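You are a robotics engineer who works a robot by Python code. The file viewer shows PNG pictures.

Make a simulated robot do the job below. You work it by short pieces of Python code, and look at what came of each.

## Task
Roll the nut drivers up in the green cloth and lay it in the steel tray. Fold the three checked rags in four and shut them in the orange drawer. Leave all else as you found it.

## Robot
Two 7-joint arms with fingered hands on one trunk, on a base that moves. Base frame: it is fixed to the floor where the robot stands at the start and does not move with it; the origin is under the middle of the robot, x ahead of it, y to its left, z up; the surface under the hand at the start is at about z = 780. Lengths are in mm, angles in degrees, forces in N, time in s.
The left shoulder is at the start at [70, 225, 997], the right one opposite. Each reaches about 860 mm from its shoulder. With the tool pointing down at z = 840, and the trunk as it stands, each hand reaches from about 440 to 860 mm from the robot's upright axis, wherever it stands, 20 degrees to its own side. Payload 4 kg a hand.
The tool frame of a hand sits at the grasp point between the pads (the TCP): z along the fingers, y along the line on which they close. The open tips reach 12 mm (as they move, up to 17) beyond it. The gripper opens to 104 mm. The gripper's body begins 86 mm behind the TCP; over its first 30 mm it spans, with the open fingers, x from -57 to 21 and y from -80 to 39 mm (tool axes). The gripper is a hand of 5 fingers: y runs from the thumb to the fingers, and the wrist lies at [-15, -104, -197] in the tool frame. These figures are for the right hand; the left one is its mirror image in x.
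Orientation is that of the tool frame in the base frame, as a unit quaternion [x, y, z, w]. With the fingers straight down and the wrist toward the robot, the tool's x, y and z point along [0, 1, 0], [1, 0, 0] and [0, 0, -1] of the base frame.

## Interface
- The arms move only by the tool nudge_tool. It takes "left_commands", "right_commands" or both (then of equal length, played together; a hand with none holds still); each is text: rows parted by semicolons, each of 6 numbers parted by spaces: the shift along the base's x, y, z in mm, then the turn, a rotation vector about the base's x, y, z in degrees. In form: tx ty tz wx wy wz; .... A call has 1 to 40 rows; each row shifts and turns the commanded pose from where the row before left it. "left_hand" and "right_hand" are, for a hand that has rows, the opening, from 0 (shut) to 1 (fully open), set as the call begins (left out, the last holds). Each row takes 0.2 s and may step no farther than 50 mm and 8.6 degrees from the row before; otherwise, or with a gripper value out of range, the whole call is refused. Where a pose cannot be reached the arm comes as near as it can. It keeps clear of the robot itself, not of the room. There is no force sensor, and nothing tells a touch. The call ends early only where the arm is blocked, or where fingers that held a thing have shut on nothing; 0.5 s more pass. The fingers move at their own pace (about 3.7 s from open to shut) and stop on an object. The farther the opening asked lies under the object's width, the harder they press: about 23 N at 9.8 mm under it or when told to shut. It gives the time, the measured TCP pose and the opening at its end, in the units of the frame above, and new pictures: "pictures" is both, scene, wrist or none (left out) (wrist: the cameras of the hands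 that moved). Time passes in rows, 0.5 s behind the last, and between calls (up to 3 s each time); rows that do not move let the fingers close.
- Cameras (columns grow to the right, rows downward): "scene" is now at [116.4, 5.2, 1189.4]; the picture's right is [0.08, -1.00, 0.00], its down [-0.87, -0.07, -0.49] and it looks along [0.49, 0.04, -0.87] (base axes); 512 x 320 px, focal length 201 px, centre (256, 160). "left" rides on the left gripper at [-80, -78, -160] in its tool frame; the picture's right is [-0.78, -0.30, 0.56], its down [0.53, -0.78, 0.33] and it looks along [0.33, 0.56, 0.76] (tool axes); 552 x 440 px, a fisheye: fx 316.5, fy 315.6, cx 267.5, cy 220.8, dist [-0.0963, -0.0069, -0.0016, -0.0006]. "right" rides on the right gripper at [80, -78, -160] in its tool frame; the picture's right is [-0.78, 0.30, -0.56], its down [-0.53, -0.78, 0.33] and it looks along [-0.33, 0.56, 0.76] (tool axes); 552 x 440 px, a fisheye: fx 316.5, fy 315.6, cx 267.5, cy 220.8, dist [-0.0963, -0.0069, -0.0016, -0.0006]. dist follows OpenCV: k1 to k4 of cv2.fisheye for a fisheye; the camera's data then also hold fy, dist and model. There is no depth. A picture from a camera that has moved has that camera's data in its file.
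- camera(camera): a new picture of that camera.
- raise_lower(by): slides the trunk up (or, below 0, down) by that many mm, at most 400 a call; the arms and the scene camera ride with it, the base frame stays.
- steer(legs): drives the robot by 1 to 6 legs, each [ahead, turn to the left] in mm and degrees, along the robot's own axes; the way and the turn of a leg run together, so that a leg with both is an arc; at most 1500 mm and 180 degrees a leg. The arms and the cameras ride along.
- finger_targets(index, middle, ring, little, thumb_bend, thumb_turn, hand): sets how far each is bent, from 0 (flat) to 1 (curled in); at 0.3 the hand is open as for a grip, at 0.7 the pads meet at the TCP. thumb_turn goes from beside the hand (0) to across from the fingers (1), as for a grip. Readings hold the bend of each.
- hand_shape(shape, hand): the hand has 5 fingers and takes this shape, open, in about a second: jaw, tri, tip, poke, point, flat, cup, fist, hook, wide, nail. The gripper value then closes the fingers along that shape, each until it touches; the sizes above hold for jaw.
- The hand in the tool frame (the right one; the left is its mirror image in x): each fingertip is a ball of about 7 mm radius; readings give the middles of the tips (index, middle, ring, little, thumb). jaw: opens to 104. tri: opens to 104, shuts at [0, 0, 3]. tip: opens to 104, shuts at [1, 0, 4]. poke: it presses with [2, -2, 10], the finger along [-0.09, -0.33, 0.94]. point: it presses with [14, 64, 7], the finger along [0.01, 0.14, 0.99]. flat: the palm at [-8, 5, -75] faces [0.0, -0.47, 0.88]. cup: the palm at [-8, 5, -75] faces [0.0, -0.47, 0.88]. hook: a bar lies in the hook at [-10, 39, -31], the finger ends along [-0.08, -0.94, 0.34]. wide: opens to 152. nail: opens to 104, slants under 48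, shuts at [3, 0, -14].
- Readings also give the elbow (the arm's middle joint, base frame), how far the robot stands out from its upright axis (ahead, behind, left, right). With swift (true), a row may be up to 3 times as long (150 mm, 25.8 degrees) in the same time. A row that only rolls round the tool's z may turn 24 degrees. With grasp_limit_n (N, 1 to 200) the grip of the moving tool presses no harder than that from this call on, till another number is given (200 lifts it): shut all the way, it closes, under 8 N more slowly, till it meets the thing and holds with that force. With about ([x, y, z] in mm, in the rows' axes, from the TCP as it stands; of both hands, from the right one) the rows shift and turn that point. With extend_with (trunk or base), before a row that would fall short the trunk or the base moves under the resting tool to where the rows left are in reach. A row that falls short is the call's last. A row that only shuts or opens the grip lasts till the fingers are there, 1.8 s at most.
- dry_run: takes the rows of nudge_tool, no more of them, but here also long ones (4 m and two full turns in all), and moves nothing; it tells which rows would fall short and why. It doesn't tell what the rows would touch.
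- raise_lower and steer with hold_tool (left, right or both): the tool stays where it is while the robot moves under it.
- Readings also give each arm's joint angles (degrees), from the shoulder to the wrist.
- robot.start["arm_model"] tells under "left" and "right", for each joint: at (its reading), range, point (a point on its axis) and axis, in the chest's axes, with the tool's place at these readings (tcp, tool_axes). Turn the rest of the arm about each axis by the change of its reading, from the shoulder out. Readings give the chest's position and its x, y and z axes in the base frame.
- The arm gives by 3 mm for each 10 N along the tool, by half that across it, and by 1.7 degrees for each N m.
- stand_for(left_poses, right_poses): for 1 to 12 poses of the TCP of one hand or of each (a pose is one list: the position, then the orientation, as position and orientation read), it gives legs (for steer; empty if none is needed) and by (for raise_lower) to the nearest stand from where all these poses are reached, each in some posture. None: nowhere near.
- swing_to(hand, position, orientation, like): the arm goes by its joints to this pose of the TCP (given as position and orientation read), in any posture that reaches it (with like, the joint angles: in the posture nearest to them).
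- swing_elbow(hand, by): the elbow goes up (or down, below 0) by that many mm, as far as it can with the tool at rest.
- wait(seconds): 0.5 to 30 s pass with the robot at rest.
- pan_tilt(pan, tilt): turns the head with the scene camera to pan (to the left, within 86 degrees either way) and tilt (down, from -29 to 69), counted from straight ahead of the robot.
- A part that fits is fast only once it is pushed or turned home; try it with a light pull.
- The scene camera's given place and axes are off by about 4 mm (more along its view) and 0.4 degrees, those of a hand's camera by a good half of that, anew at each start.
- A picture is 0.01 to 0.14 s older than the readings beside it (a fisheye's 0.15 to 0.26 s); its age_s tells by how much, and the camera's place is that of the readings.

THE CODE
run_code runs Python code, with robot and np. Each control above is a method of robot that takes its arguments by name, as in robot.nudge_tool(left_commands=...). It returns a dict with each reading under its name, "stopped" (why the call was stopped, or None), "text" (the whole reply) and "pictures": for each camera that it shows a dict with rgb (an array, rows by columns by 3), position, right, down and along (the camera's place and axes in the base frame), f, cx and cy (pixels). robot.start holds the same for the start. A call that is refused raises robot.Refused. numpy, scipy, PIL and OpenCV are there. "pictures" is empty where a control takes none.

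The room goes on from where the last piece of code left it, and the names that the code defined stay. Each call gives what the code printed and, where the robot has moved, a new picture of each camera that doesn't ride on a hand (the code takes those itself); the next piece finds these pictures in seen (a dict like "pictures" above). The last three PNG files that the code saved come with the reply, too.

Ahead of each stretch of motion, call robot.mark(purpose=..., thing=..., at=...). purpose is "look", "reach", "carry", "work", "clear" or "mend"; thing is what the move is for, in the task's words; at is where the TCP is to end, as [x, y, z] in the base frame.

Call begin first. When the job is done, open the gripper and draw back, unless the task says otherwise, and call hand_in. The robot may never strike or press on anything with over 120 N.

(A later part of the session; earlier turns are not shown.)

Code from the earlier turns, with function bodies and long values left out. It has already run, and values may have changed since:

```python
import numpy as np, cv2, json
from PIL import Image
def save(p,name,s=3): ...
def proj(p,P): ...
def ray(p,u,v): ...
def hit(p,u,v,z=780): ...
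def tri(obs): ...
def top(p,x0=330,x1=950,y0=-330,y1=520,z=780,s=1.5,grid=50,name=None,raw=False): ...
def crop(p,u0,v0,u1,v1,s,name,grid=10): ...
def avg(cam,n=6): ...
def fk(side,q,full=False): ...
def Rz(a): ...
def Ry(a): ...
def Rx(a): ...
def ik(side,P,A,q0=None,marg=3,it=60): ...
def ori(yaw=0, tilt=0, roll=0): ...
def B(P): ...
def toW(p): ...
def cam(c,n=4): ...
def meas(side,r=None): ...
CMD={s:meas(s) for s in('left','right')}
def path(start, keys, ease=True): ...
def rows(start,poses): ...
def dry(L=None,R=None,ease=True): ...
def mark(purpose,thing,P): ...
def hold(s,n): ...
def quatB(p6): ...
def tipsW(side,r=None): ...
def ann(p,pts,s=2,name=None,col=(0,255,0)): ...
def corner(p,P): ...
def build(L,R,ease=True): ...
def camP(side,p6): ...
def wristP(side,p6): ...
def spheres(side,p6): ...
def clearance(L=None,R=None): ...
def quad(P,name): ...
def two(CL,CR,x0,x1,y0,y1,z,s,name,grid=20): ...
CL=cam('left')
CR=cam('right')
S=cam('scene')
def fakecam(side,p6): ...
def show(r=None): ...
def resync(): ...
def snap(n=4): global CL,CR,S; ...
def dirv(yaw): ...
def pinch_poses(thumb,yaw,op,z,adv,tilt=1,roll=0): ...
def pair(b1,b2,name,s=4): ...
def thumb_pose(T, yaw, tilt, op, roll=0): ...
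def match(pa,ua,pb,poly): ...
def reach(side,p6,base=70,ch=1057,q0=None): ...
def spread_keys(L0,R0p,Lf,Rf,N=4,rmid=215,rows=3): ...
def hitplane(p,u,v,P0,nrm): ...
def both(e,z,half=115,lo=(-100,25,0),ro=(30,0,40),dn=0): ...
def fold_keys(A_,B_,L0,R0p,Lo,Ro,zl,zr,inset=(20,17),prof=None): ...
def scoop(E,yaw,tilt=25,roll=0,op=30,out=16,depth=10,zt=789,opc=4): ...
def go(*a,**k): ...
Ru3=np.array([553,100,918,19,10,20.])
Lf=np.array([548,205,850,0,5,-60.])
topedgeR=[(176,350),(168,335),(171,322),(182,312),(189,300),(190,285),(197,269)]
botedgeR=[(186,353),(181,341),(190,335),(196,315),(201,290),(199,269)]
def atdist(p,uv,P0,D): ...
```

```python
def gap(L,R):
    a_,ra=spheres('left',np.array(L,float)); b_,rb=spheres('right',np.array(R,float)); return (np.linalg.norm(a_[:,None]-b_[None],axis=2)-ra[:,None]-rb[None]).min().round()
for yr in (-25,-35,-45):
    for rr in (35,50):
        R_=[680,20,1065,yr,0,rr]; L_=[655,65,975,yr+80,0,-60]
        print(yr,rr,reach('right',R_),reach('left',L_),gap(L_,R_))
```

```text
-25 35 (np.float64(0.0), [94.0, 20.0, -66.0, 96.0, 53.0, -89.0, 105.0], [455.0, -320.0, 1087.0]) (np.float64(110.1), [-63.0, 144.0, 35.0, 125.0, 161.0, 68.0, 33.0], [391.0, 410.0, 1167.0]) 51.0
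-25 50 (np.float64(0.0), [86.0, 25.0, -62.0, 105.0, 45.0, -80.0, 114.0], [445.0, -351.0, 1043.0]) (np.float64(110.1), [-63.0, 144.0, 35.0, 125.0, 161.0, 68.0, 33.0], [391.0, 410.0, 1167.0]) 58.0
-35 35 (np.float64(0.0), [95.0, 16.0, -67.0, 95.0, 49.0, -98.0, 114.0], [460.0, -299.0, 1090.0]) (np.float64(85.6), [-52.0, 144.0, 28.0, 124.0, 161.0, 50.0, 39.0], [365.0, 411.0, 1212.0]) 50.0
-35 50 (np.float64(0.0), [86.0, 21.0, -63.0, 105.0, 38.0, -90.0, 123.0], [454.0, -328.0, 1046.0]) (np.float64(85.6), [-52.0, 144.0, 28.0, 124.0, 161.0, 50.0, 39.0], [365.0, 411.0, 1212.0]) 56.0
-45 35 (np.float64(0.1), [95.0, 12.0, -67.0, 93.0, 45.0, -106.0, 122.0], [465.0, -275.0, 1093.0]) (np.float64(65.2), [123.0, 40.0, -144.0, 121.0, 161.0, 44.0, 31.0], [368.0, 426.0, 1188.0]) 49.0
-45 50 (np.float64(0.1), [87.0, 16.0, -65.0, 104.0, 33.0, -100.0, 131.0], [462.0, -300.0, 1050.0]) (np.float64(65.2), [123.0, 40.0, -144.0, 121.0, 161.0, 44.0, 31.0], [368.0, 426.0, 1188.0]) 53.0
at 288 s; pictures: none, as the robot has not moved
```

```python
for L_ in ([650,100,975,35,0,-60],[650,100,975,45,0,-45],[650,100,975,20,0,-60],[650,100,975,35,-15,-55]):
    print(L_,reach('left',L_,q0=[80,30,-60,90,60,-70,80]))
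    ps,kw,mxs=build([(np.array(L_,float),10)],None)
    print(robot.dry_run(**kw)['text'][:400])
```

```text
[650, 100, 975, 35, 0, -60] (np.float64(0.0), [62.0, 48.0, -57.0, 126.0, 26.0, -71.0, 128.0], [352.0, 457.0, 957.0])
every row is in reach
left fingertips at the last pose, as now bent (base frame): [[628.0, 269.0, 978.0], [622.0, 275.0, 964.0], [614.0, 282.0, 951.0], [601.0, 297.0, 944.0], [589.0, 230.0, 974.0]]
[650, 100, 975, 45, 0, -45] (np.float64(0.0), [75.0, 38.0, -64.0, 122.0, 34.0, -95.0, 128.0], [403.0, 416.0, 998.0])
every row is in reach
left fingertips at the last pose, as now bent (base frame): [[626.0, 273.0, 977.0], [615.0, 279.0, 964.0], [604.0, 286.0, 955.0], [588.0, 299.0, 953.0], [593.0, 228.0, 973.0]]
[650, 100, 975, 20, 0, -60] (np.float64(0.2), [59.0, 52.0, -51.0, 121.0, 43.0, -53.0, 108.0], [330.0, 476.0, 957.0])
every row is in reach
left fingertips at the last pose, as now bent (base frame): [[632.0, 263.0, 978.0], [627.0, 270.0, 964.0], [621.0, 279.0, 951.0], [613.0, 296.0, 944.0], [584.0, 236.0, 974.0]]
[650, 100, 975, 35, -15, -55] (np.float64(0.1), [67.0, 46.0, -54.0, 120.0, 47.0, -76.0, 125.0], [366.0, 452.0, 975.0])
every row is in reach
left fingertips at the last pose, as now bent (base frame): [[628.0, 269.0, 971.0], [619.0, 273.0, 957.0], [608.0, 278.0, 946.0], [594.0, 292.0, 940.0], [589.0, 231.0, 981.0]]
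at 288 s; pictures: scene
```

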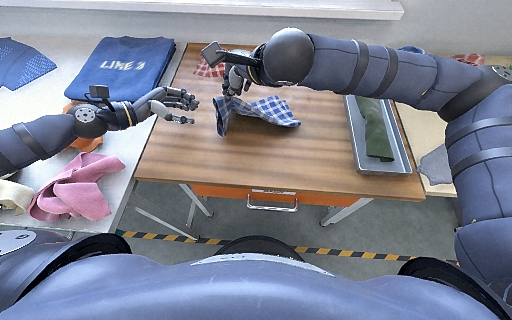

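```python
KR=[(np.array([605,60,1000,5,5,28.]),5),(np.array([680,20,1068,-35,0,38.]),6)]
KL=[(np.array([590,195,920,0,-5,-55.]),5),(np.array([615,140,975,25,-5,-55.]),6)]
print(clearance(KL,KR)); dry(KL,KR)
mark('work','blue checked rag: lift it by the fold',KR[-1][0][:3])
go(KL,KR)
robot.wait(seconds=1.0)
snap(4)
Image.fromarray(np.hstack([crop(CL,180,100,520,440,2.6,None,20),crop(CR,60,100,400,440,2.6,None,20)])).save('a.png')
crop(S,190,0,330,120,7,'b.png',10)
```

```text
[119, 125, 132, 139, 146, 152, 157, 160, 163, 159, 151, 146, 143]
{'left': array([16.2,  5.1]), 'right': array([20.4,  7.5])}
every row is in reach
left fingertips at the last pose, as now bent (base frame): [[587.0, 296.0, 975.0], [580.0, 302.0, 961.0], [572.0, 311.0, 950.0], [562.0, 328.0, 944.0], [542.0, 264.0, 976.0]]
right fingertips at the last pose, as now bent (base frame): [[660.0, 189.0, 1068.0], [654.0, 177.0, 1058.0], [647.0, 164.0, 1051.0], [641.0, 144.0, 1051.0], [648.0, 189.0, 1064.0]]
t 290.9 stopped None chest z 1056.4
  left [614.5, 139.6, 975.3, 24.9, -5.0, -55.4] err [-0.5, -0.4, 0.3, -0.1, -0.0, -0.4] w 38.5 q [72, 63, -63, 128, 51, -56, 117] elb [299, 513, 1014]
  right [678.9, 20.4, 1067.8, -34.9, 0.2, 38.3] err [-1.1, 0.4, -0.2, 0.1, 0.2, 0.3] w 0.0 q [96, 19, -69, 98, 49, -94, 118] elb [459, -311, 1096]
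at 293 s; pictures: scene, a.png, b.png
```

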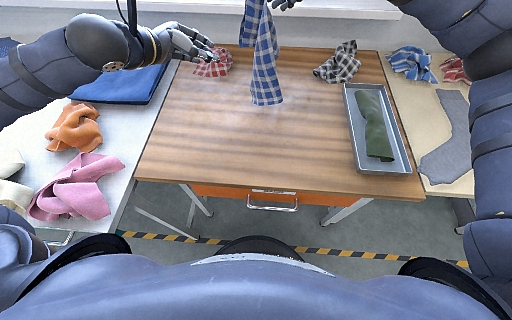

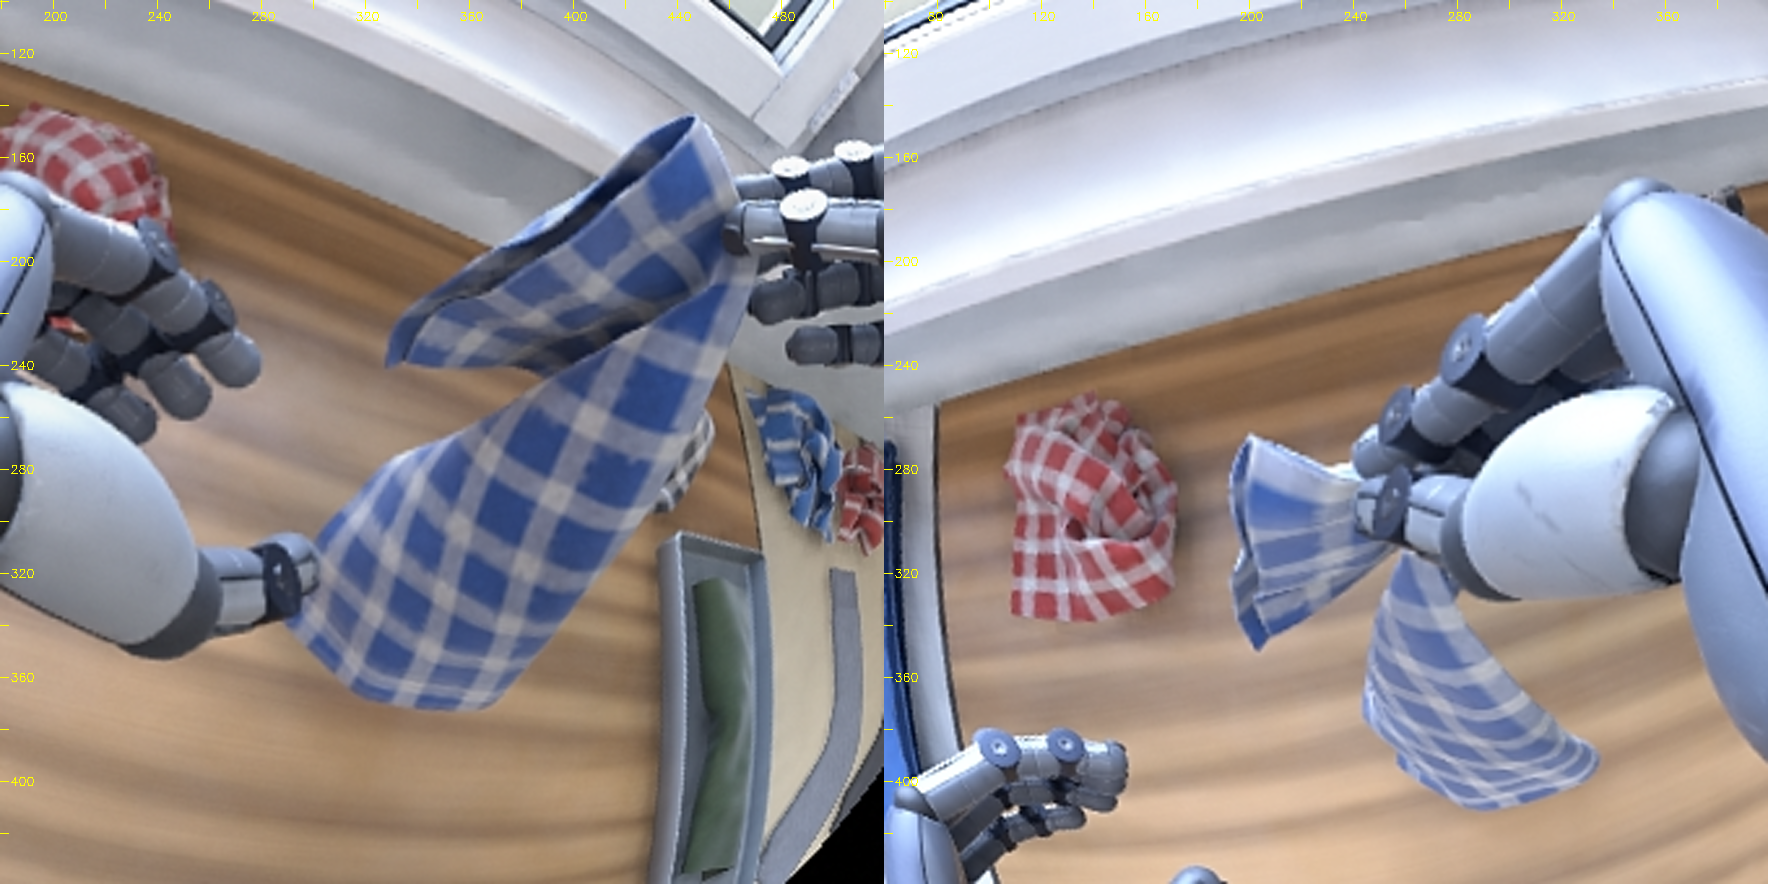

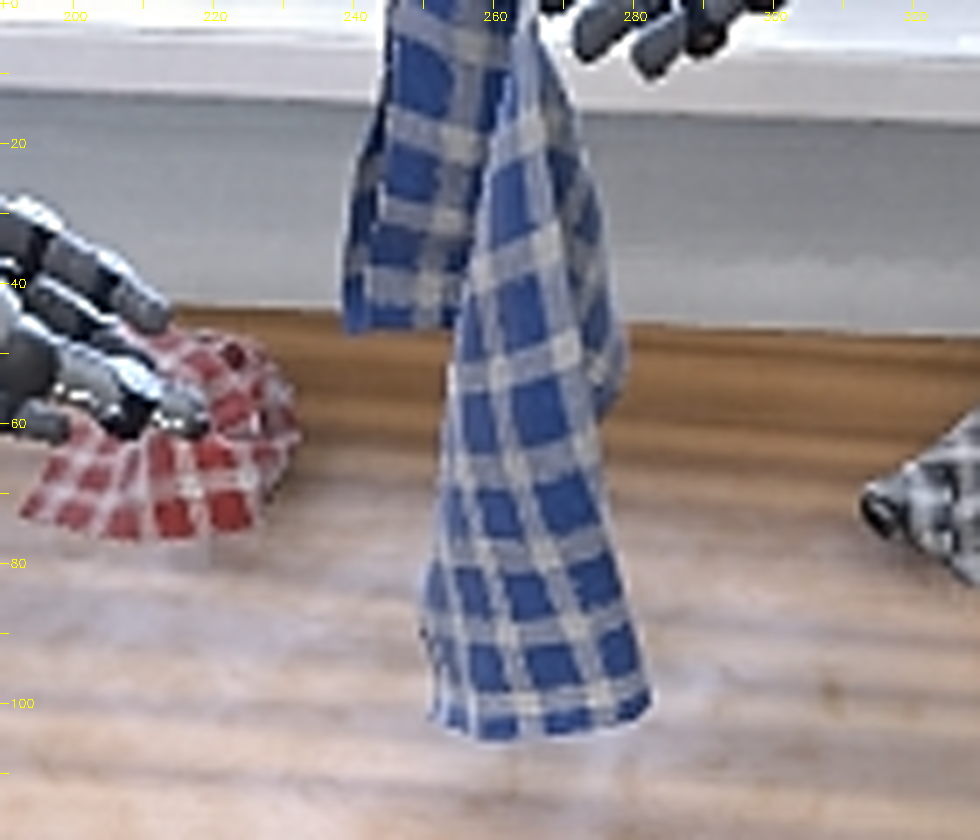

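```python
print('top c',tri([(CL,328,241),(CR,203,350),(S,239.5,47)]), tri([(CL,328,241),(CR,203,350)]))
print('loop',tri([(CL,445,144),(CR,201,266)]))
for uv in [(345,240),(360,240),(375,241),(388,244)]:
    print('low',uv,match(CL,uv,S,[(239.5,47),(255,46)])[:2],match(CL,uv,CR,[(203,350),(222,336),(240,322),(255,310)])[:2])
for uv in [(335,238),(345,219),(370,205),(400,186)]:
    print('edge',uv,match(CL,uv,CR,[(200,336),(197,320),(200,305),(196,285),(201,266)])[:2],match(CL,uv,S,[(241,46),(242,38),(244,25),(245,0)])[:2])
for uv in [(333,224),(350,208),(380,190)]:
    print('edgeT',uv,match(CL,uv,CR,[(203,350),(193,328),(196,310),(192,290),(201,266)])[:2],match(CL,uv,S,[(239.5,47),(238.5,36),(241,22),(244,10)])[:2])
```

```text
top c (array([677.6,  87.7, 948.2]), array([1.7, 1.3, 1.6])) (array([676.4,  88.6, 951.6]), array([0.6, 0.6]))
loop (array([ 695.1,   55.9, 1073.2]), array([0.2, 0.2]))
low (345, 240) (array([696. ,  63.2, 938.3]), np.float64(0.1)) (array([679.4,  75.3, 957.2]), np.float64(0.0))
low (360, 240) (array([698.7,  48.7, 940.2]), np.float64(1.7)) (array([690.1,  55.6, 951.9]), np.float64(0.0))
low (375, 241) (array([685.8,  45.6, 953.5]), np.float64(6.6)) (array([707. ,  27.6, 939.5]), np.float64(0.0))
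low (388, 244) (array([672.7,  43.5, 965.1]), np.float64(9.9)) (array([696.8,  26.8, 957.1]), np.float64(3.7))
edge (335, 238) (array([686.3,  84.5, 953.2]), np.float64(4.7)) (array([681.9,  82.5, 952.5]), np.float64(0.0))
edge (345, 219) (array([688.2,  83.9, 971.6]), np.float64(0.1)) (array([694.2,  80.3, 965.6]), np.float64(0.2))
edge (370, 205) (array([ 683.6,   78.6, 1000.2]), np.float64(0.0)) (array([690. ,  74.2, 994.5]), np.float64(0.2))
edge (400, 186) (array([ 681.7,   71.4, 1029.7]), np.float64(0.0)) (array([ 683.3,   70.4, 1028.9]), np.float64(0.2))
edgeT (333, 224) (array([688.5,  89.2, 960.7]), np.float64(0.2)) (array([689.2,  89. , 960. ]), np.float64(0.2))
edgeT (350, 208) (array([690.5,  86.1, 983.1]), np.float64(0.0)) (array([691.6,  85.4, 981.9]), np.float64(0.1))
edgeT (380, 190) (array([ 690.7,   76.2, 1011.9]), np.float64(0.0)) (array([ 690.3,   76.5, 1012.4]), np.float64(0.1))
at 293 s; pictures: none, as the robot has not moved
```

```python
g=np.array([693,66,979,18,0,-64.]); a=dirv(-72); p=g.copy(); p[:2]-=a*45; p[2]+=4
print(reach('left',g),clearance([(p,4),(g,4)])); 
mark('reach','blue checked rag, both free corners',g[:3])
go([(p,4),(g,4)])
snap(4)
Image.fromarray(np.hstack([crop(CL,200,170,400,370,4.3,None,20),crop(CR,130,220,330,420,4.3,None,20)])).save('a.png')
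```

```text
(np.float64(0.0), [70.0, 48.0, -65.0, 111.0, 42.0, -43.0, 114.0], [363.0, 457.0, 983.0]) [137, 129, 122, 115, 107, 99, 92, 86]
t 294.9 stopped None chest z 1056.2
  left [692.1, 65.7, 978.7, 17.8, 0.1, -64.2] err [-0.9, -0.3, -0.3, -0.2, 0.1, -0.2] w 38.5 q [69, 48, -64, 111, 42, -43, 113] elb [364, 458, 979]
  right [678.9, 20.3, 1067.6, -34.8, 0.2, 38.2] err [-1.1, 0.3, -0.4, 0.2, 0.2, 0.2] w 0.0 q [96, 19, -69, 98, 49, -94, 118] elb [459, -312, 1096]
at 295 s; pictures: scene, a.png
```

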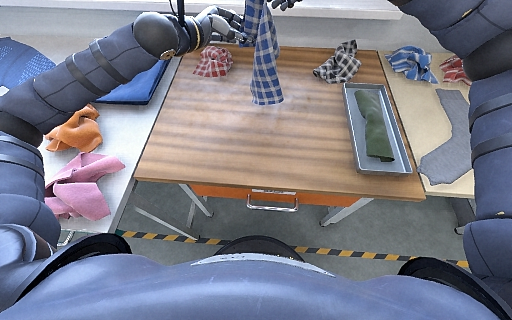

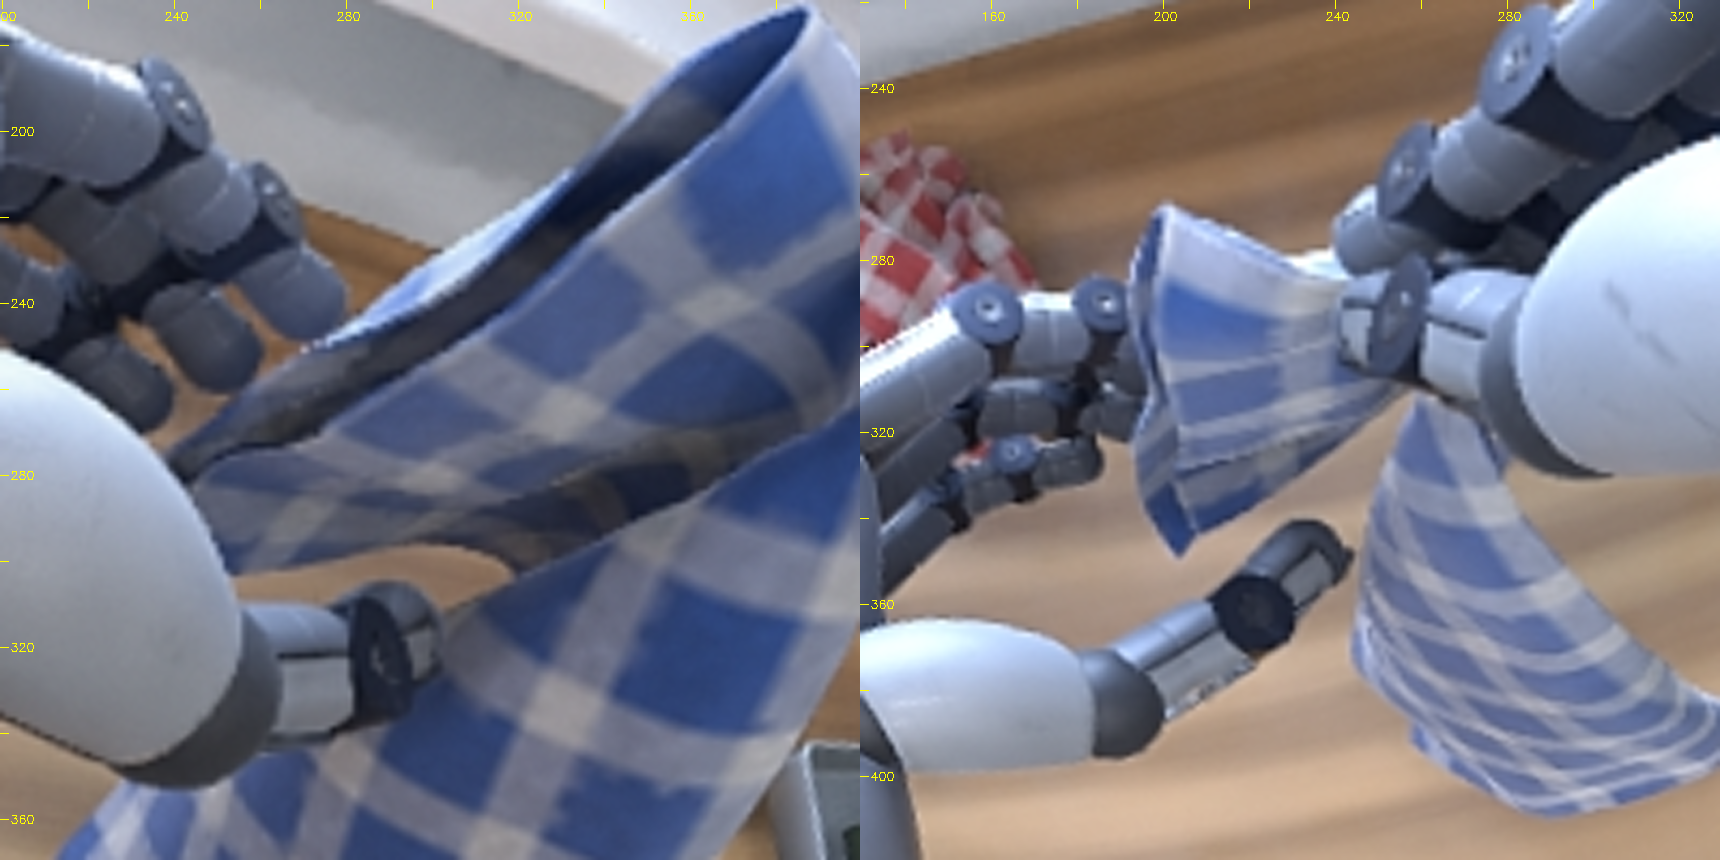

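```python
go([(g,7),(g,1)],lh=0,grasp_limit_n=12)
def handpts(side,p6,op=0):
    sg=-1 if side=='left' else 1; h=op/2
    L=[((6,7+h,4),7),((-11,7+h,4),7),((-27,8+h,0),7),((-42,10+h,-12),7),((0,-8-h,3),7),
       ((10,32+h*.6,-35),10),((-10,32+h*.6,-35),10),((-29,32+h*.6,-38),10),((-47,28+h*.6,-48),10),
       ((12,27,-88),12),((-46,25,-88),12),((-44,-10,-115),14),((0,-28-h*.8,-22),10),((0,-52-h*.4,-70),18),((-15,-104,-197),48),((80,-78,-160),28)]
    A=ori(*p6[3:]); return np.array([np.array(p6[:3],float)+A@np.array([sg*c[0],c[1],c[2]]) for c,r in L]),np.array([r for c,r in L])
def lowest(side,p6,op=0):
    P,r=handpts(side,p6,op); return round(float((P[:,2]-r).min()),1)
for o in [(0,0,70),(0,-30,60),(0,-45,60),(0,-30,45),(0,-45,45),(0,-30,30)]:
    print(o,lowest('right',(650,20,0)+o,25),reach('right',(660,20,820)+o))
for o in [(0,0,-10),(0,-25,-15),(0,-35,-15),(-10,-35,-15)]:
    print(o,lowest('left',(650,20,0)+o,25),reach('left',(660,115,805)+o),gap((660,115,805)+o,(650,20,815,0,-35,50)))
snap(4)
Image.fromarray(np.hstack([crop(CL,200,170,400,370,4.3,None,20),crop(CR,130,220,330,420,4.3,None,20)])).save('a.png')
```

```text
t 298.4 stopped None chest z 1056.2
  left [692.3, 65.3, 978.5, 17.6, 0.1, -64.3] err [-0.7, -0.7, -0.5, -0.4, 0.1, -0.3] w 0.0 q [69, 48, -64, 111, 42, -43, 113] elb [364, 458, 979]
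  right [678.9, 20.1, 1067.6, -34.8, 0.2, 38.2] err [-1.1, 0.1, -0.4, 0.2, 0.2, 0.2] w 0.0 q [96, 19, -69, 98, 49, -94, 118] elb [459, -312, 1096]
(0, 0, 70) -42.4 (np.float64(0.0), [59.0, 39.0, -80.0, 96.0, 35.0, -10.0, 109.0], [372.0, -417.0, 920.0])
(0, -30, 60) -44.6 (np.float64(0.0), [61.0, 32.0, -66.0, 88.0, 81.0, -48.0, 80.0], [398.0, -382.0, 923.0])
(0, -45, 60) -46.9 (np.float64(0.0), [61.0, 26.0, -61.0, 78.0, 89.0, -62.0, 80.0], [410.0, -356.0, 918.0])
(0, -30, 45) -36.6 (np.float64(0.0), [68.0, 26.0, -68.0, 82.0, 80.0, -62.0, 74.0], [423.0, -356.0, 948.0])
(0, -45, 45) -37.9 (np.float64(0.0), [68.0, 20.0, -64.0, 69.0, 89.0, -74.0, 71.0], [436.0, -323.0, 948.0])
(0, -30, 30) -28.9 (np.float64(0.2), [74.0, 20.0, -72.0, 76.0, 79.0, -73.0, 68.0], [446.0, -322.0, 976.0])
(0, 0, -10) -12.8 (np.float64(0.0), [80.0, 42.0, -88.0, 104.0, 50.0, -64.0, 74.0], [396.0, 430.0, 1014.0]) 82.0
(0, -25, -15) -22.0 (np.float64(0.1), [85.0, 35.0, -88.0, 82.0, 84.0, -70.0, 56.0], [421.0, 396.0, 1031.0]) 75.0
(0, -35, -15) -24.5 (np.float64(0.0), [85.0, 30.0, -89.0, 71.0, 94.0, -77.0, 49.0], [436.0, 370.0, 1033.0]) 75.0
(-10, -35, -15) -24.5 (np.float64(0.0), [86.0, 27.0, -90.0, 67.0, 97.0, -78.0, 37.0], [442.0, 358.0, 1037.0]) 69.0
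at 299 s; pictures: scene, a.png
```

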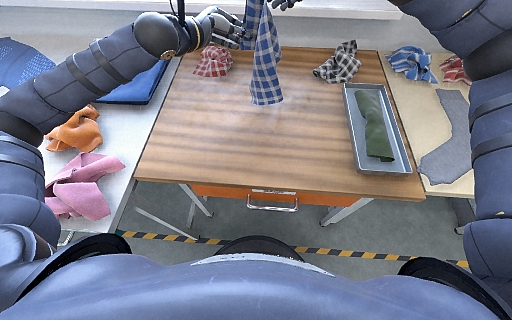

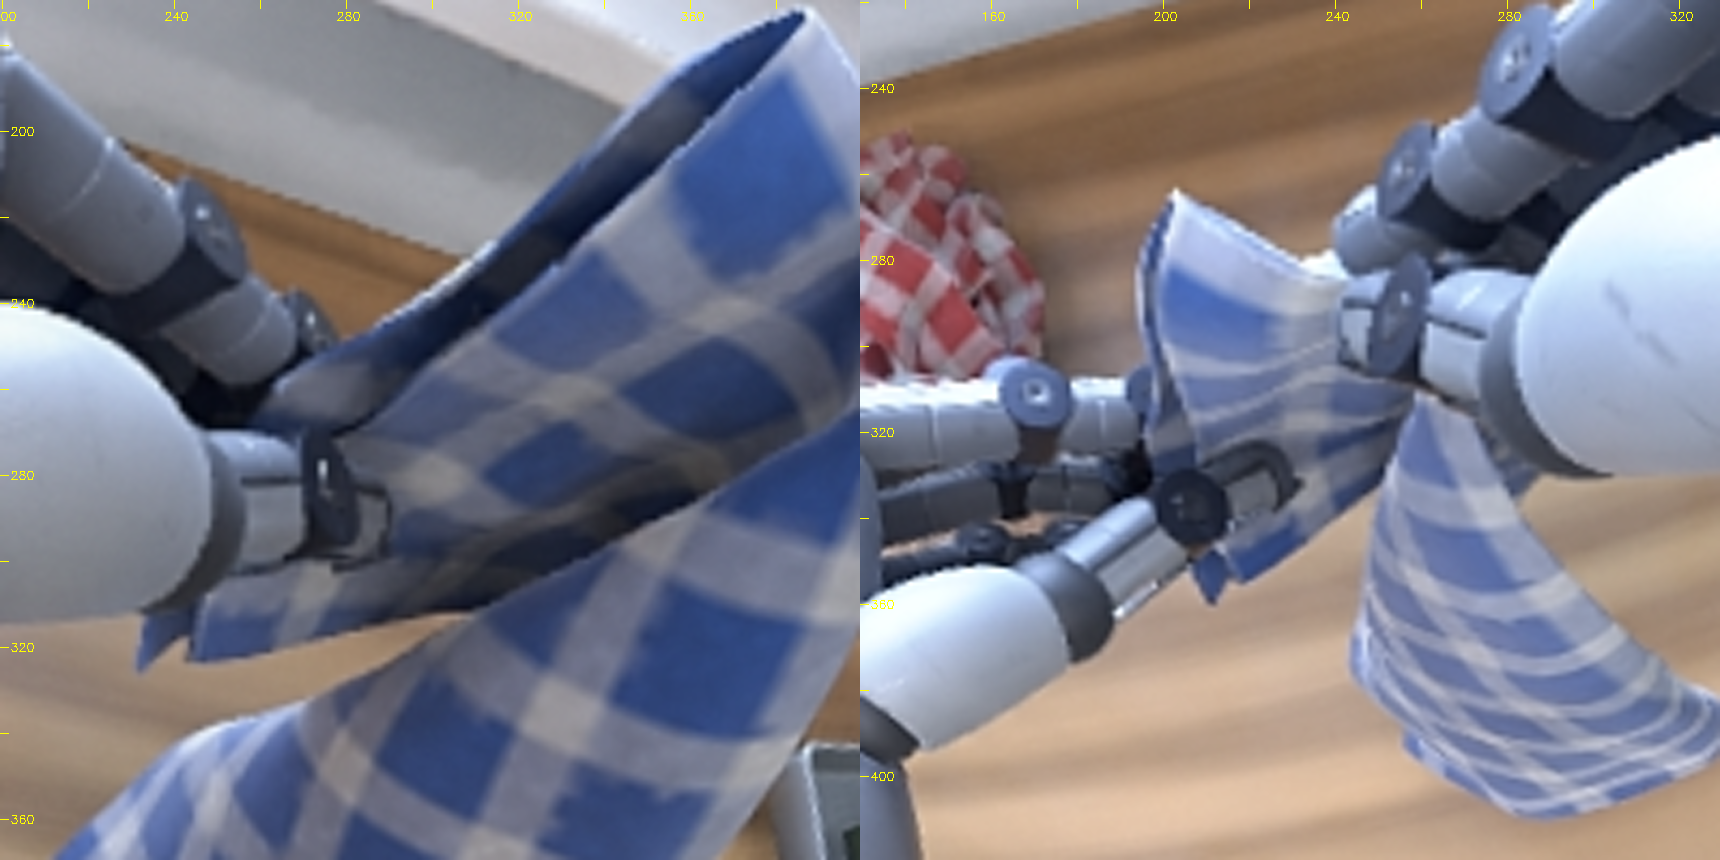

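```python
Lf=np.array([700,108,1066,0,0,-14.]); Rf=np.array([700,14,1053,-2,0,62.])
KL,KR=spread_keys(CMD['left'],CMD['right'],Lf,Rf,N=3,rmid=93,rows=3)
for k,dz in zip(range(3),(12,8,0)):
    KL[k][0][2]+=dz; KR[k][0][2]+=dz
print(clearance(KL,KR)); dry(KL,KR)
mark('work','blue checked rag: spread the strip',Lf[:3])
go(KL,KR)
robot.wait(seconds=0.5)
snap(4)
pair((0,60,552,440),(0,60,552,440),'a.png',s=1.6)
crop(S,190,0,330,120,7,'b.png',10)
```

```text
[87, 86, 87, 90, 92, 92, 91, 89, 89]
{'left': array([15.9,  6.8]), 'right': array([6.7, 5.2])}
every row is in reach
left fingertips at the last pose, as now bent (base frame): [[660.0, 270.0, 1062.0], [655.0, 284.0, 1057.0], [646.0, 298.0, 1059.0], [644.0, 317.0, 1067.0], [646.0, 271.0, 1061.0]]
right fingertips at the last pose, as now bent (base frame): [[677.0, 190.0, 1056.0], [677.0, 182.0, 1041.0], [678.0, 170.0, 1029.0], [683.0, 153.0, 1020.0], [666.0, 184.0, 1051.0]]
t 301.3 stopped None chest z 1056.2
  left [699.2, 106.9, 1066.3, -0.4, 0.0, -14.2] err [-0.8, -1.1, 0.3, -0.4, 0.0, -0.2] w 0.0 q [104, 33, -75, 85, 78, -81, 57] elb [417, 392, 1128]
  right [699.7, 13.7, 1052.6, -2.0, 0.1, 62.4] err [-0.3, -0.3, -0.4, 0.0, 0.1, 0.4] w 0.0 q [77, 34, -58, 96, 68, -48, 85] elb [422, -393, 1003]
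at 303 s; pictures: scene, a.png, b.png
```

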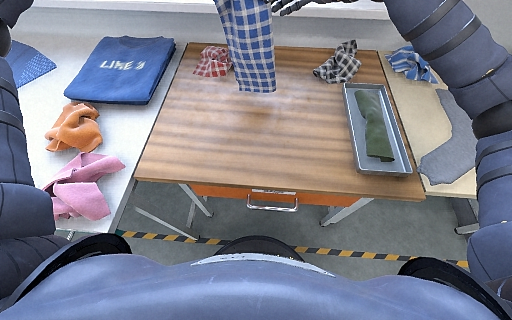

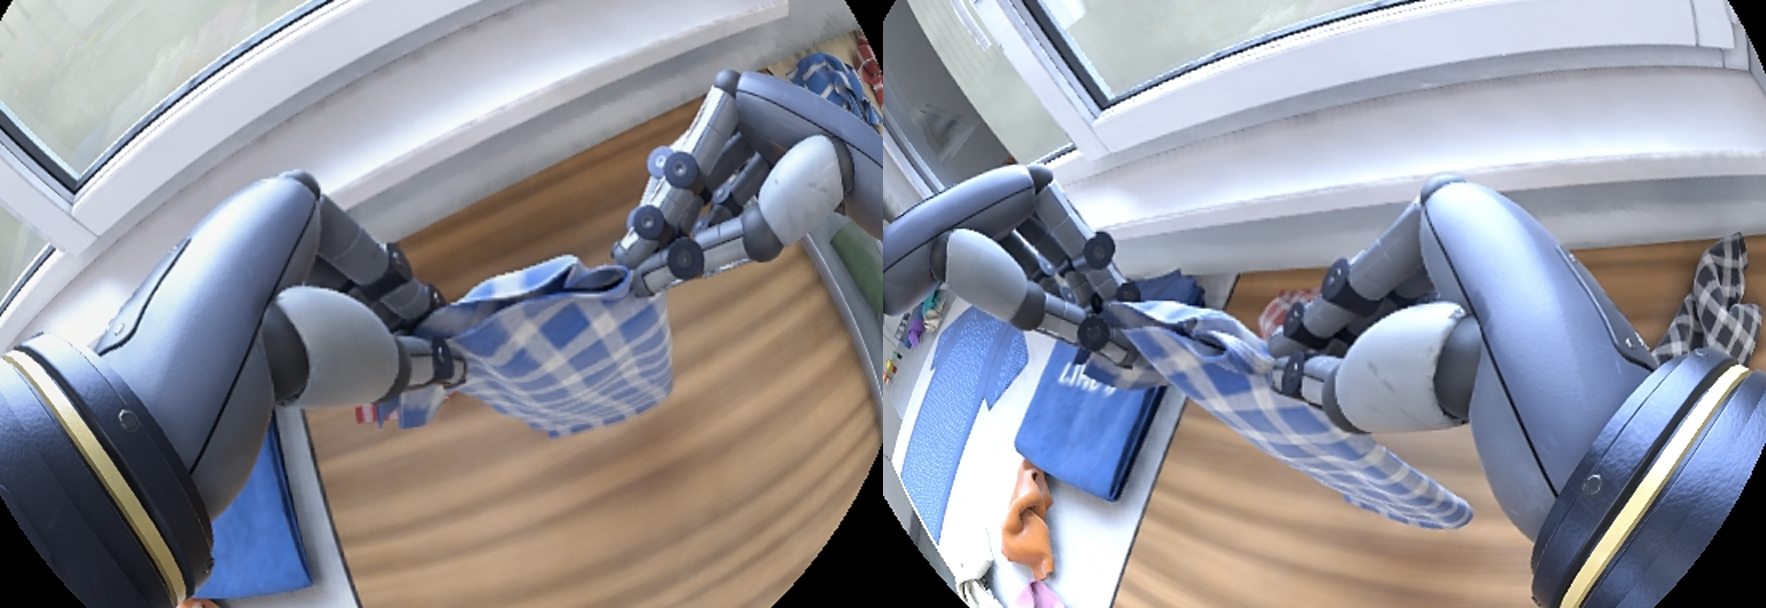

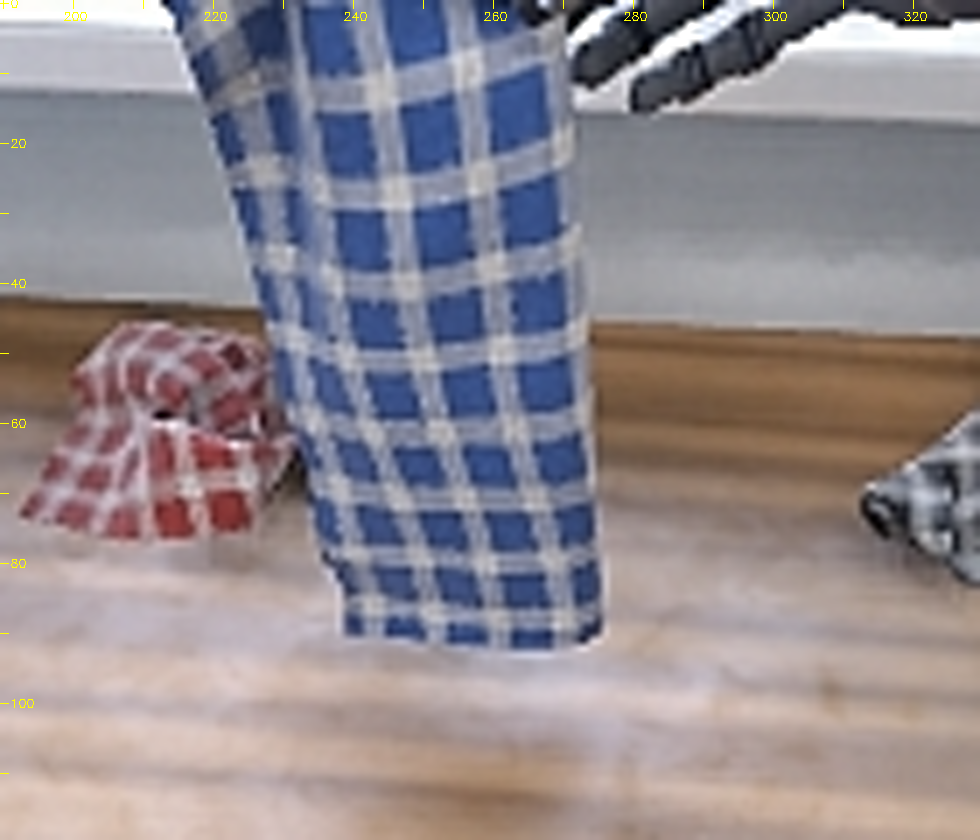

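```python
print(tri([(S,275.5,90),(CR,369,380.6)]))
def lay_keys(Lf,Rf,e_,keys):
    KL=[];KR=[]
    for e,dz,n,tl in keys:
        a_=Lf.copy(); b_=Rf.copy()
        for q in (a_,b_): q[:2]+=e*e_; q[2]+=dz; q[4]+=tl
        KL.append((a_,n)); KR.append((b_,n))
    return KL,KR
KL,KR=lay_keys(Lf,Rf,dirv(0),[(-2,-30,2,0),(-30,-62,2,0),(-80,-105,3,0),(-140,-148,3,0),(-195,-172,4,0)])
print(reach('left',KL[-1][0]),reach('right',KR[-1][0])); dry(KL,KR)
```

```text
(array([684. , -16.4, 811.2]), array([1.6, 1.6]))
(np.float64(0.0), [89.0, 53.0, -83.0, 138.0, 58.0, -80.0, 92.0], [355.0, 476.0, 1055.0]) (np.float64(0.0), [44.0, 47.0, -63.0, 136.0, 23.0, -47.0, 114.0], [312.0, -456.0, 895.0])
{'left': array([26.3,  0. ]), 'right': array([26.3,  0. ])}
every row is in reach
left fingertips at the last pose, as now bent (base frame): [[471.0, 223.0, 890.0], [465.0, 237.0, 885.0], [457.0, 251.0, 886.0], [454.0, 270.0, 895.0], [455.0, 224.0, 889.0]]
right fingertips at the last pose, as now bent (base frame): [[487.0, 142.0, 884.0], [489.0, 135.0, 869.0], [488.0, 123.0, 857.0], [494.0, 106.0, 848.0], [478.0, 138.0, 879.0]]
at 303 s; pictures: scene
```

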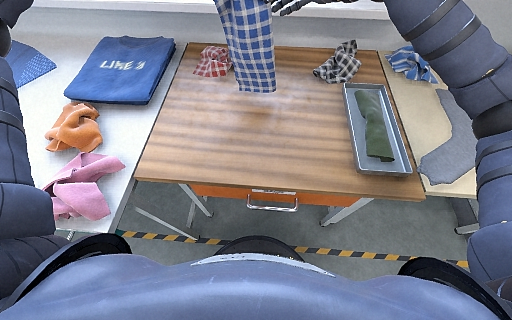

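```python
KL,KR=lay_keys(Lf,Rf,dirv(0),[(10,-26,2,8),(-30,-44,2,10),(-75,-85,3,8),(-135,-140,3,4),(-192,-170,4,0)])
dry(KL,KR)
mark('work','blue checked rag: lay the lower half of the strip',KL[-1][0][:3])
go(KL,KR)
snap(4)
pair((0,60,552,440),(0,60,552,440),'a.png',s=1.6)
two(CL,CR,470,770,-80,200,784,2.8,'b.png')
```

```text
{'left': array([29.7,  4.1]), 'right': array([29.7,  4.1])}
every row is in reach
left fingertips at the last pose, as now bent (base frame): [[474.0, 224.0, 892.0], [468.0, 238.0, 887.0], [460.0, 252.0, 889.0], [457.0, 271.0, 897.0], [458.0, 225.0, 891.0]]
right fingertips at the last pose, as now bent (base frame): [[490.0, 143.0, 886.0], [492.0, 135.0, 871.0], [491.0, 124.0, 859.0], [497.0, 107.0, 850.0], [481.0, 138.0, 881.0]]
t 306.2 stopped None chest z 1056.2
  left [506.7, 107.0, 896.0, -0.0, -0.4, -14.3] err [-1.3, -1.0, -0.0, -0.0, -0.4, -0.3] w 0.0 q [88, 52, -82, 138, 59, -80, 91] elb [357, 476, 1053]
  right [506.9, 14.0, 882.7, -1.8, 0.1, 62.0] err [-1.1, -0.0, -0.3, 0.2, 0.1, -0.0] w 0.0 q [40, 46, -58, 136, 25, -48, 110] elb [307, -448, 878]
at 307 s; pictures: scene, a.png, b.png
```

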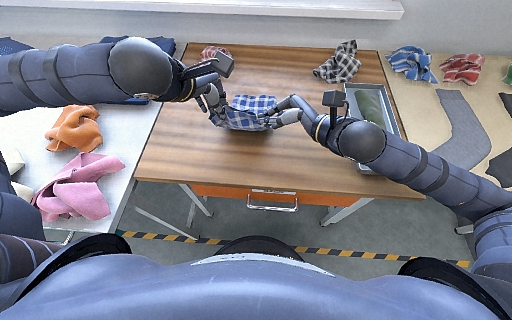

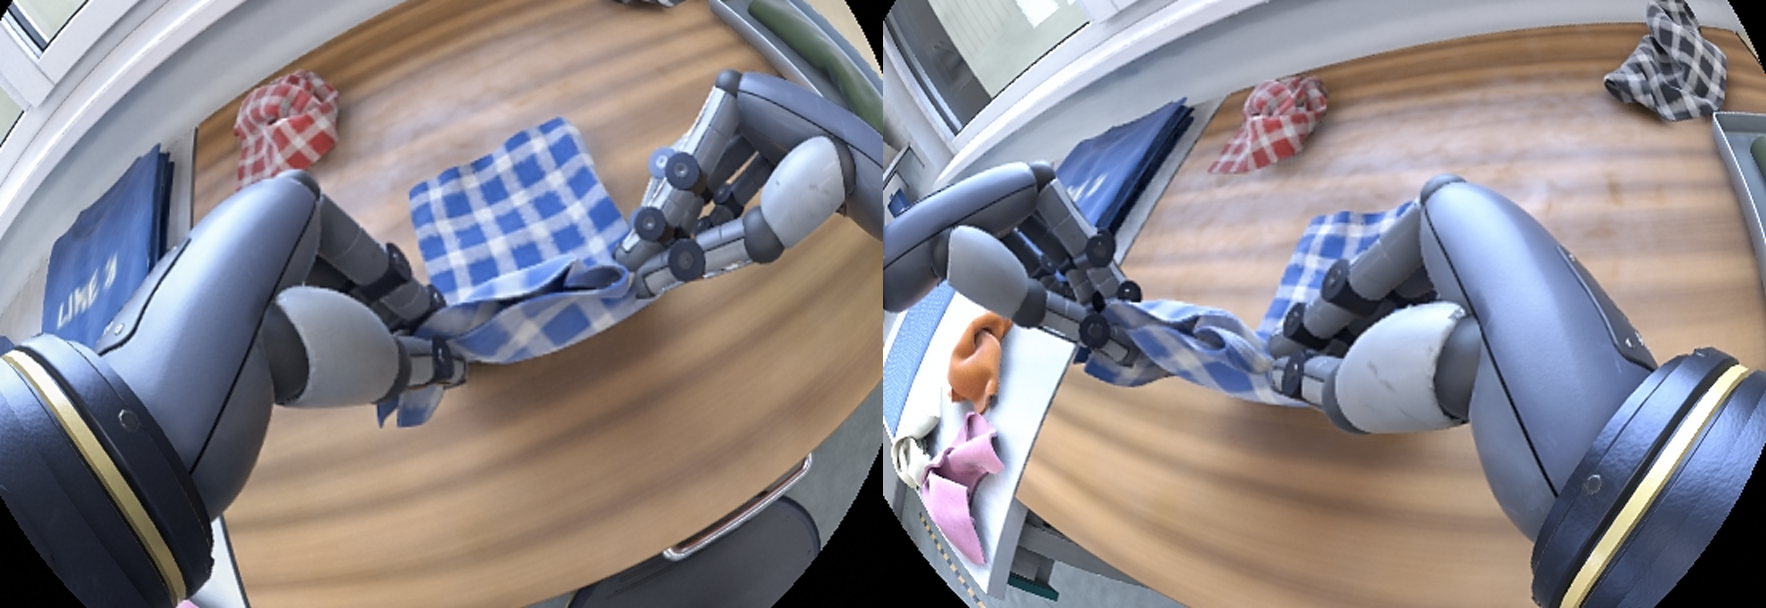

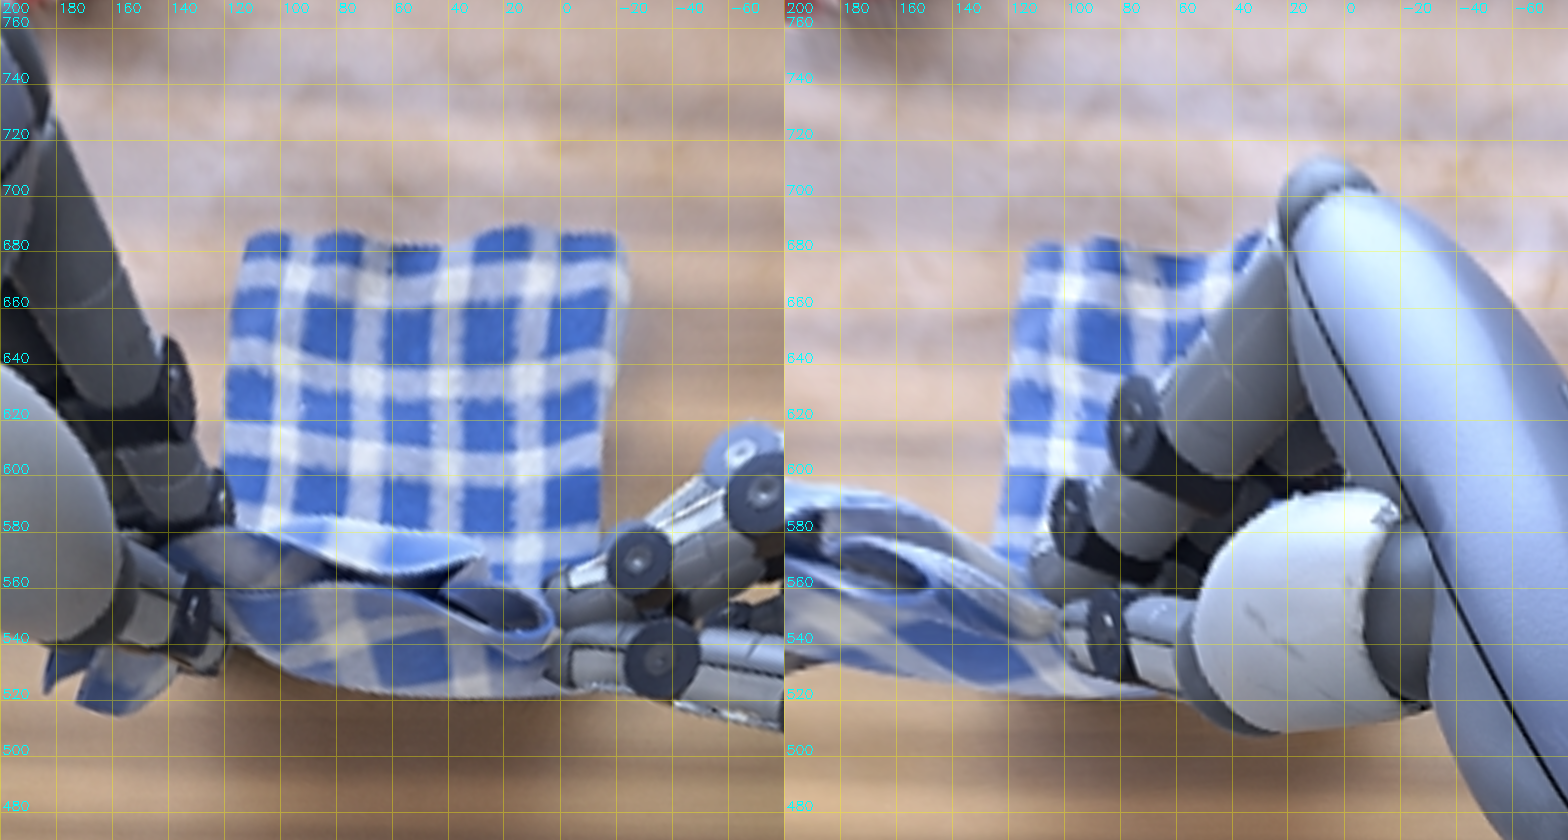

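```python
def arc_keys(P0,Pt,hs,ts=(.17,.40,.64,.85,.97,1),r=2):
    out=[]
    for t,h in zip(ts,hs):
        q=P0*(1-t)+np.array(Pt,float)*t; q[2]=780+h; out.append((q,r))
    return out
Lt=np.array([657,86,807,0,-25,-14.]); Rt=np.array([641,-5,820,0,-30,42.])
KL=arc_keys(CMD['left'],Lt,(112,104,86,60,38,27)); KR=arc_keys(CMD['right'],Rt,(100,92,78,58,45,40))
print(clearance(KL,KR),lowest('right',Rt,25),lowest('left',Lt,25)); dry(KL,KR)
mark('work','blue checked rag: second fold',Lt[:3])
go(KL,KR)
snap(4)
pair((100,100,552,440),(0,100,452,440),'a.png',s=2)
top(S,480,760,-100,200,z=790,s=3,grid=20,name='b.png')
```

```text
[88, 87, 86, 82, 74, 67, 60, 53, 49, 46, 45, 44] 785.1 785.4
{'left': array([21.3,  3. ]), 'right': array([18.3,  4.4])}
every row is in reach
left fingertips at the last pose, as now bent (base frame): [[622.0, 238.0, 801.0], [614.0, 252.0, 797.0], [607.0, 266.0, 800.0], [608.0, 285.0, 807.0], [607.0, 239.0, 806.0]]
right fingertips at the last pose, as now bent (base frame): [[624.0, 158.0, 819.0], [621.0, 144.0, 809.0], [618.0, 128.0, 804.0], [624.0, 109.0, 801.0], [614.0, 151.0, 821.0]]
t 309.4 stopped None chest z 1055.8
  left [656.5, 85.5, 806.7, -0.1, -25.0, -14.3] err [-0.5, -0.5, -0.3, -0.1, -0.0, -0.3] w 0.0 q [83, 31, -85, 83, 81, -74, 59] elb [431, 379, 1021]
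  right [640.5, -5.2, 819.5, 0.1, -29.6, 42.2] err [-0.5, -0.2, -0.5, 0.1, 0.4, 0.2] w 0.0 q [65, 31, -65, 89, 78, -66, 74] elb [412, -378, 942]
at 309 s; pictures: scene, a.png, b.png
```

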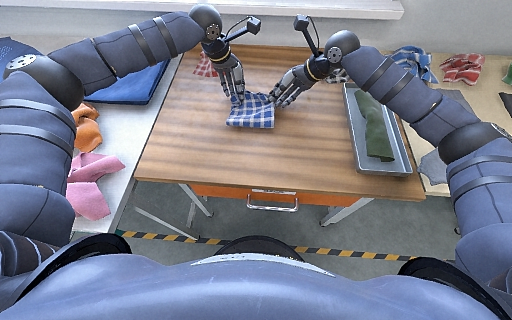

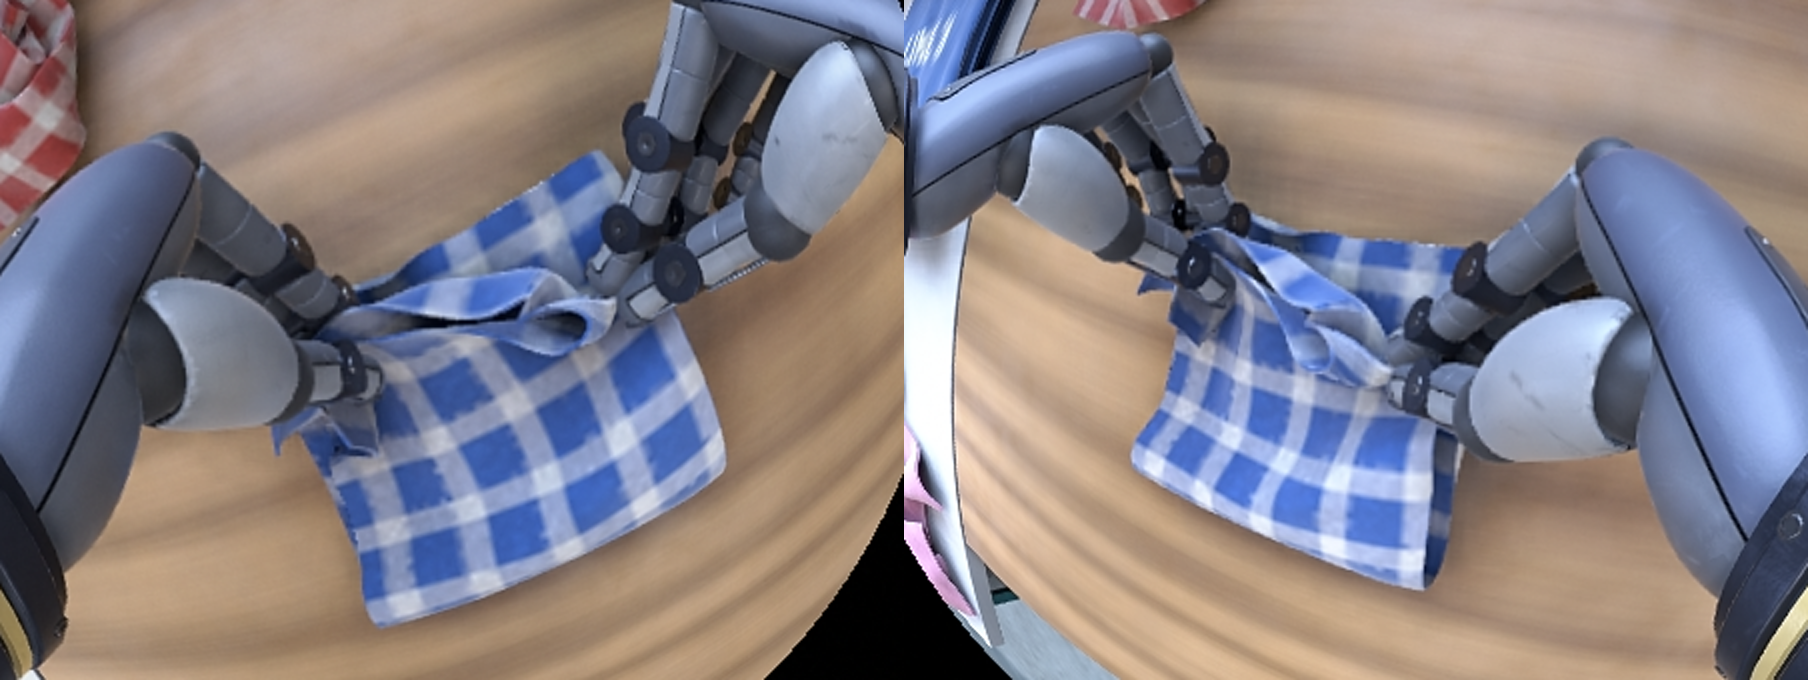

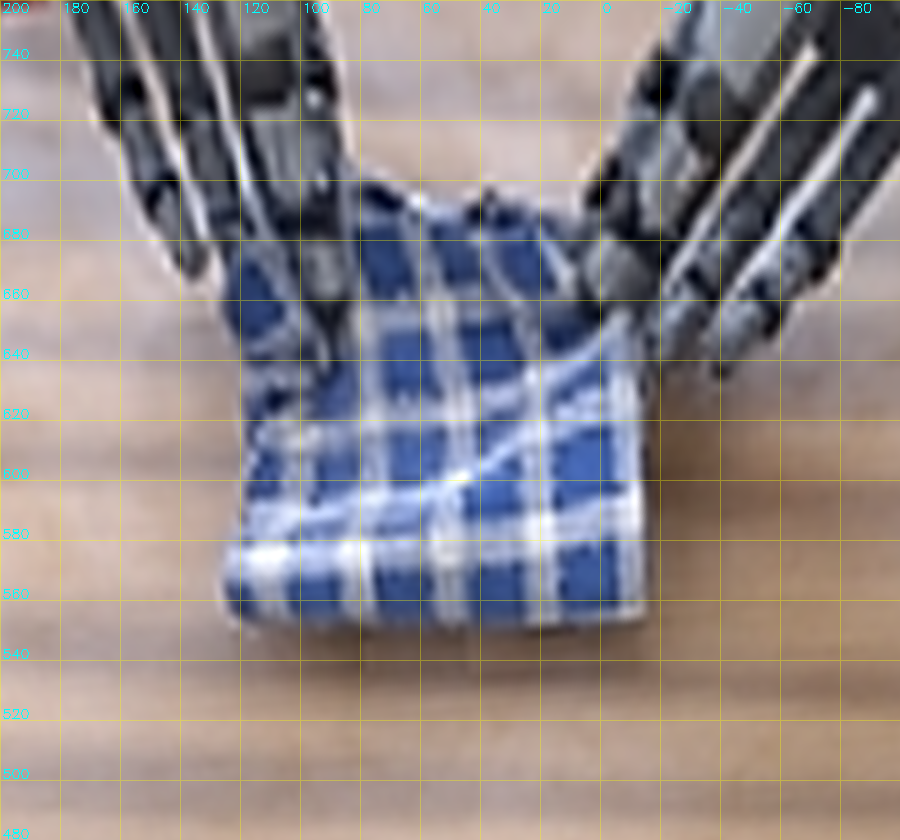

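```python
mark('clear','blue checked rag',[640,90,860])
L1=Lt.copy(); L1[0]+=11; L1[2]+=4
R1=Rt.copy(); R1[0]+=8; R1[2]+=3; R1[1]-=4
L2=np.array([692,92,828,0,-18,-12.]); R2=np.array([660,-40,840,0,-20,40.])
L3=np.array([640,100,885,-5,0,-8.]); R3=np.array([580,-130,890,5,5,35.])
print(clearance([(L1,4),(L2,3),(L3,5)],[(R1,4),(R2,3),(R3,5)]))
go([(L1,4),(L2,3),(L3,5)],[(R1,4),(R2,3),(R3,5)],lh=28,rh=28)
snap(4)
pair((100,100,552,440),(0,100,452,440),'a.png',s=2)
two(S,CR,480,760,-100,200,790,3,'b.png')
```

```text
[45, 45, 47, 48, 54, 64, 76, 90, 111, 135, 156, 169]
t 312.2 stopped None chest z 1056.9
  left [638.7, 99.6, 885.3, -5.0, -0.1, -8.0] err [-1.3, -0.4, 0.3, 0.0, -0.1, -0.0] w 28.9 q [90, 41, -86, 109, 61, -71, 69] elb [402, 429, 1057]
  right [579.3, -130.2, 889.9, 5.0, 5.1, 35.2] err [-0.7, -0.2, -0.1, -0.0, 0.1, 0.2] w 29.2 q [60, 63, -60, 124, 63, -49, 68] elb [290, -511, 984]
at 312 s; pictures: scene, a.png, b.png
```

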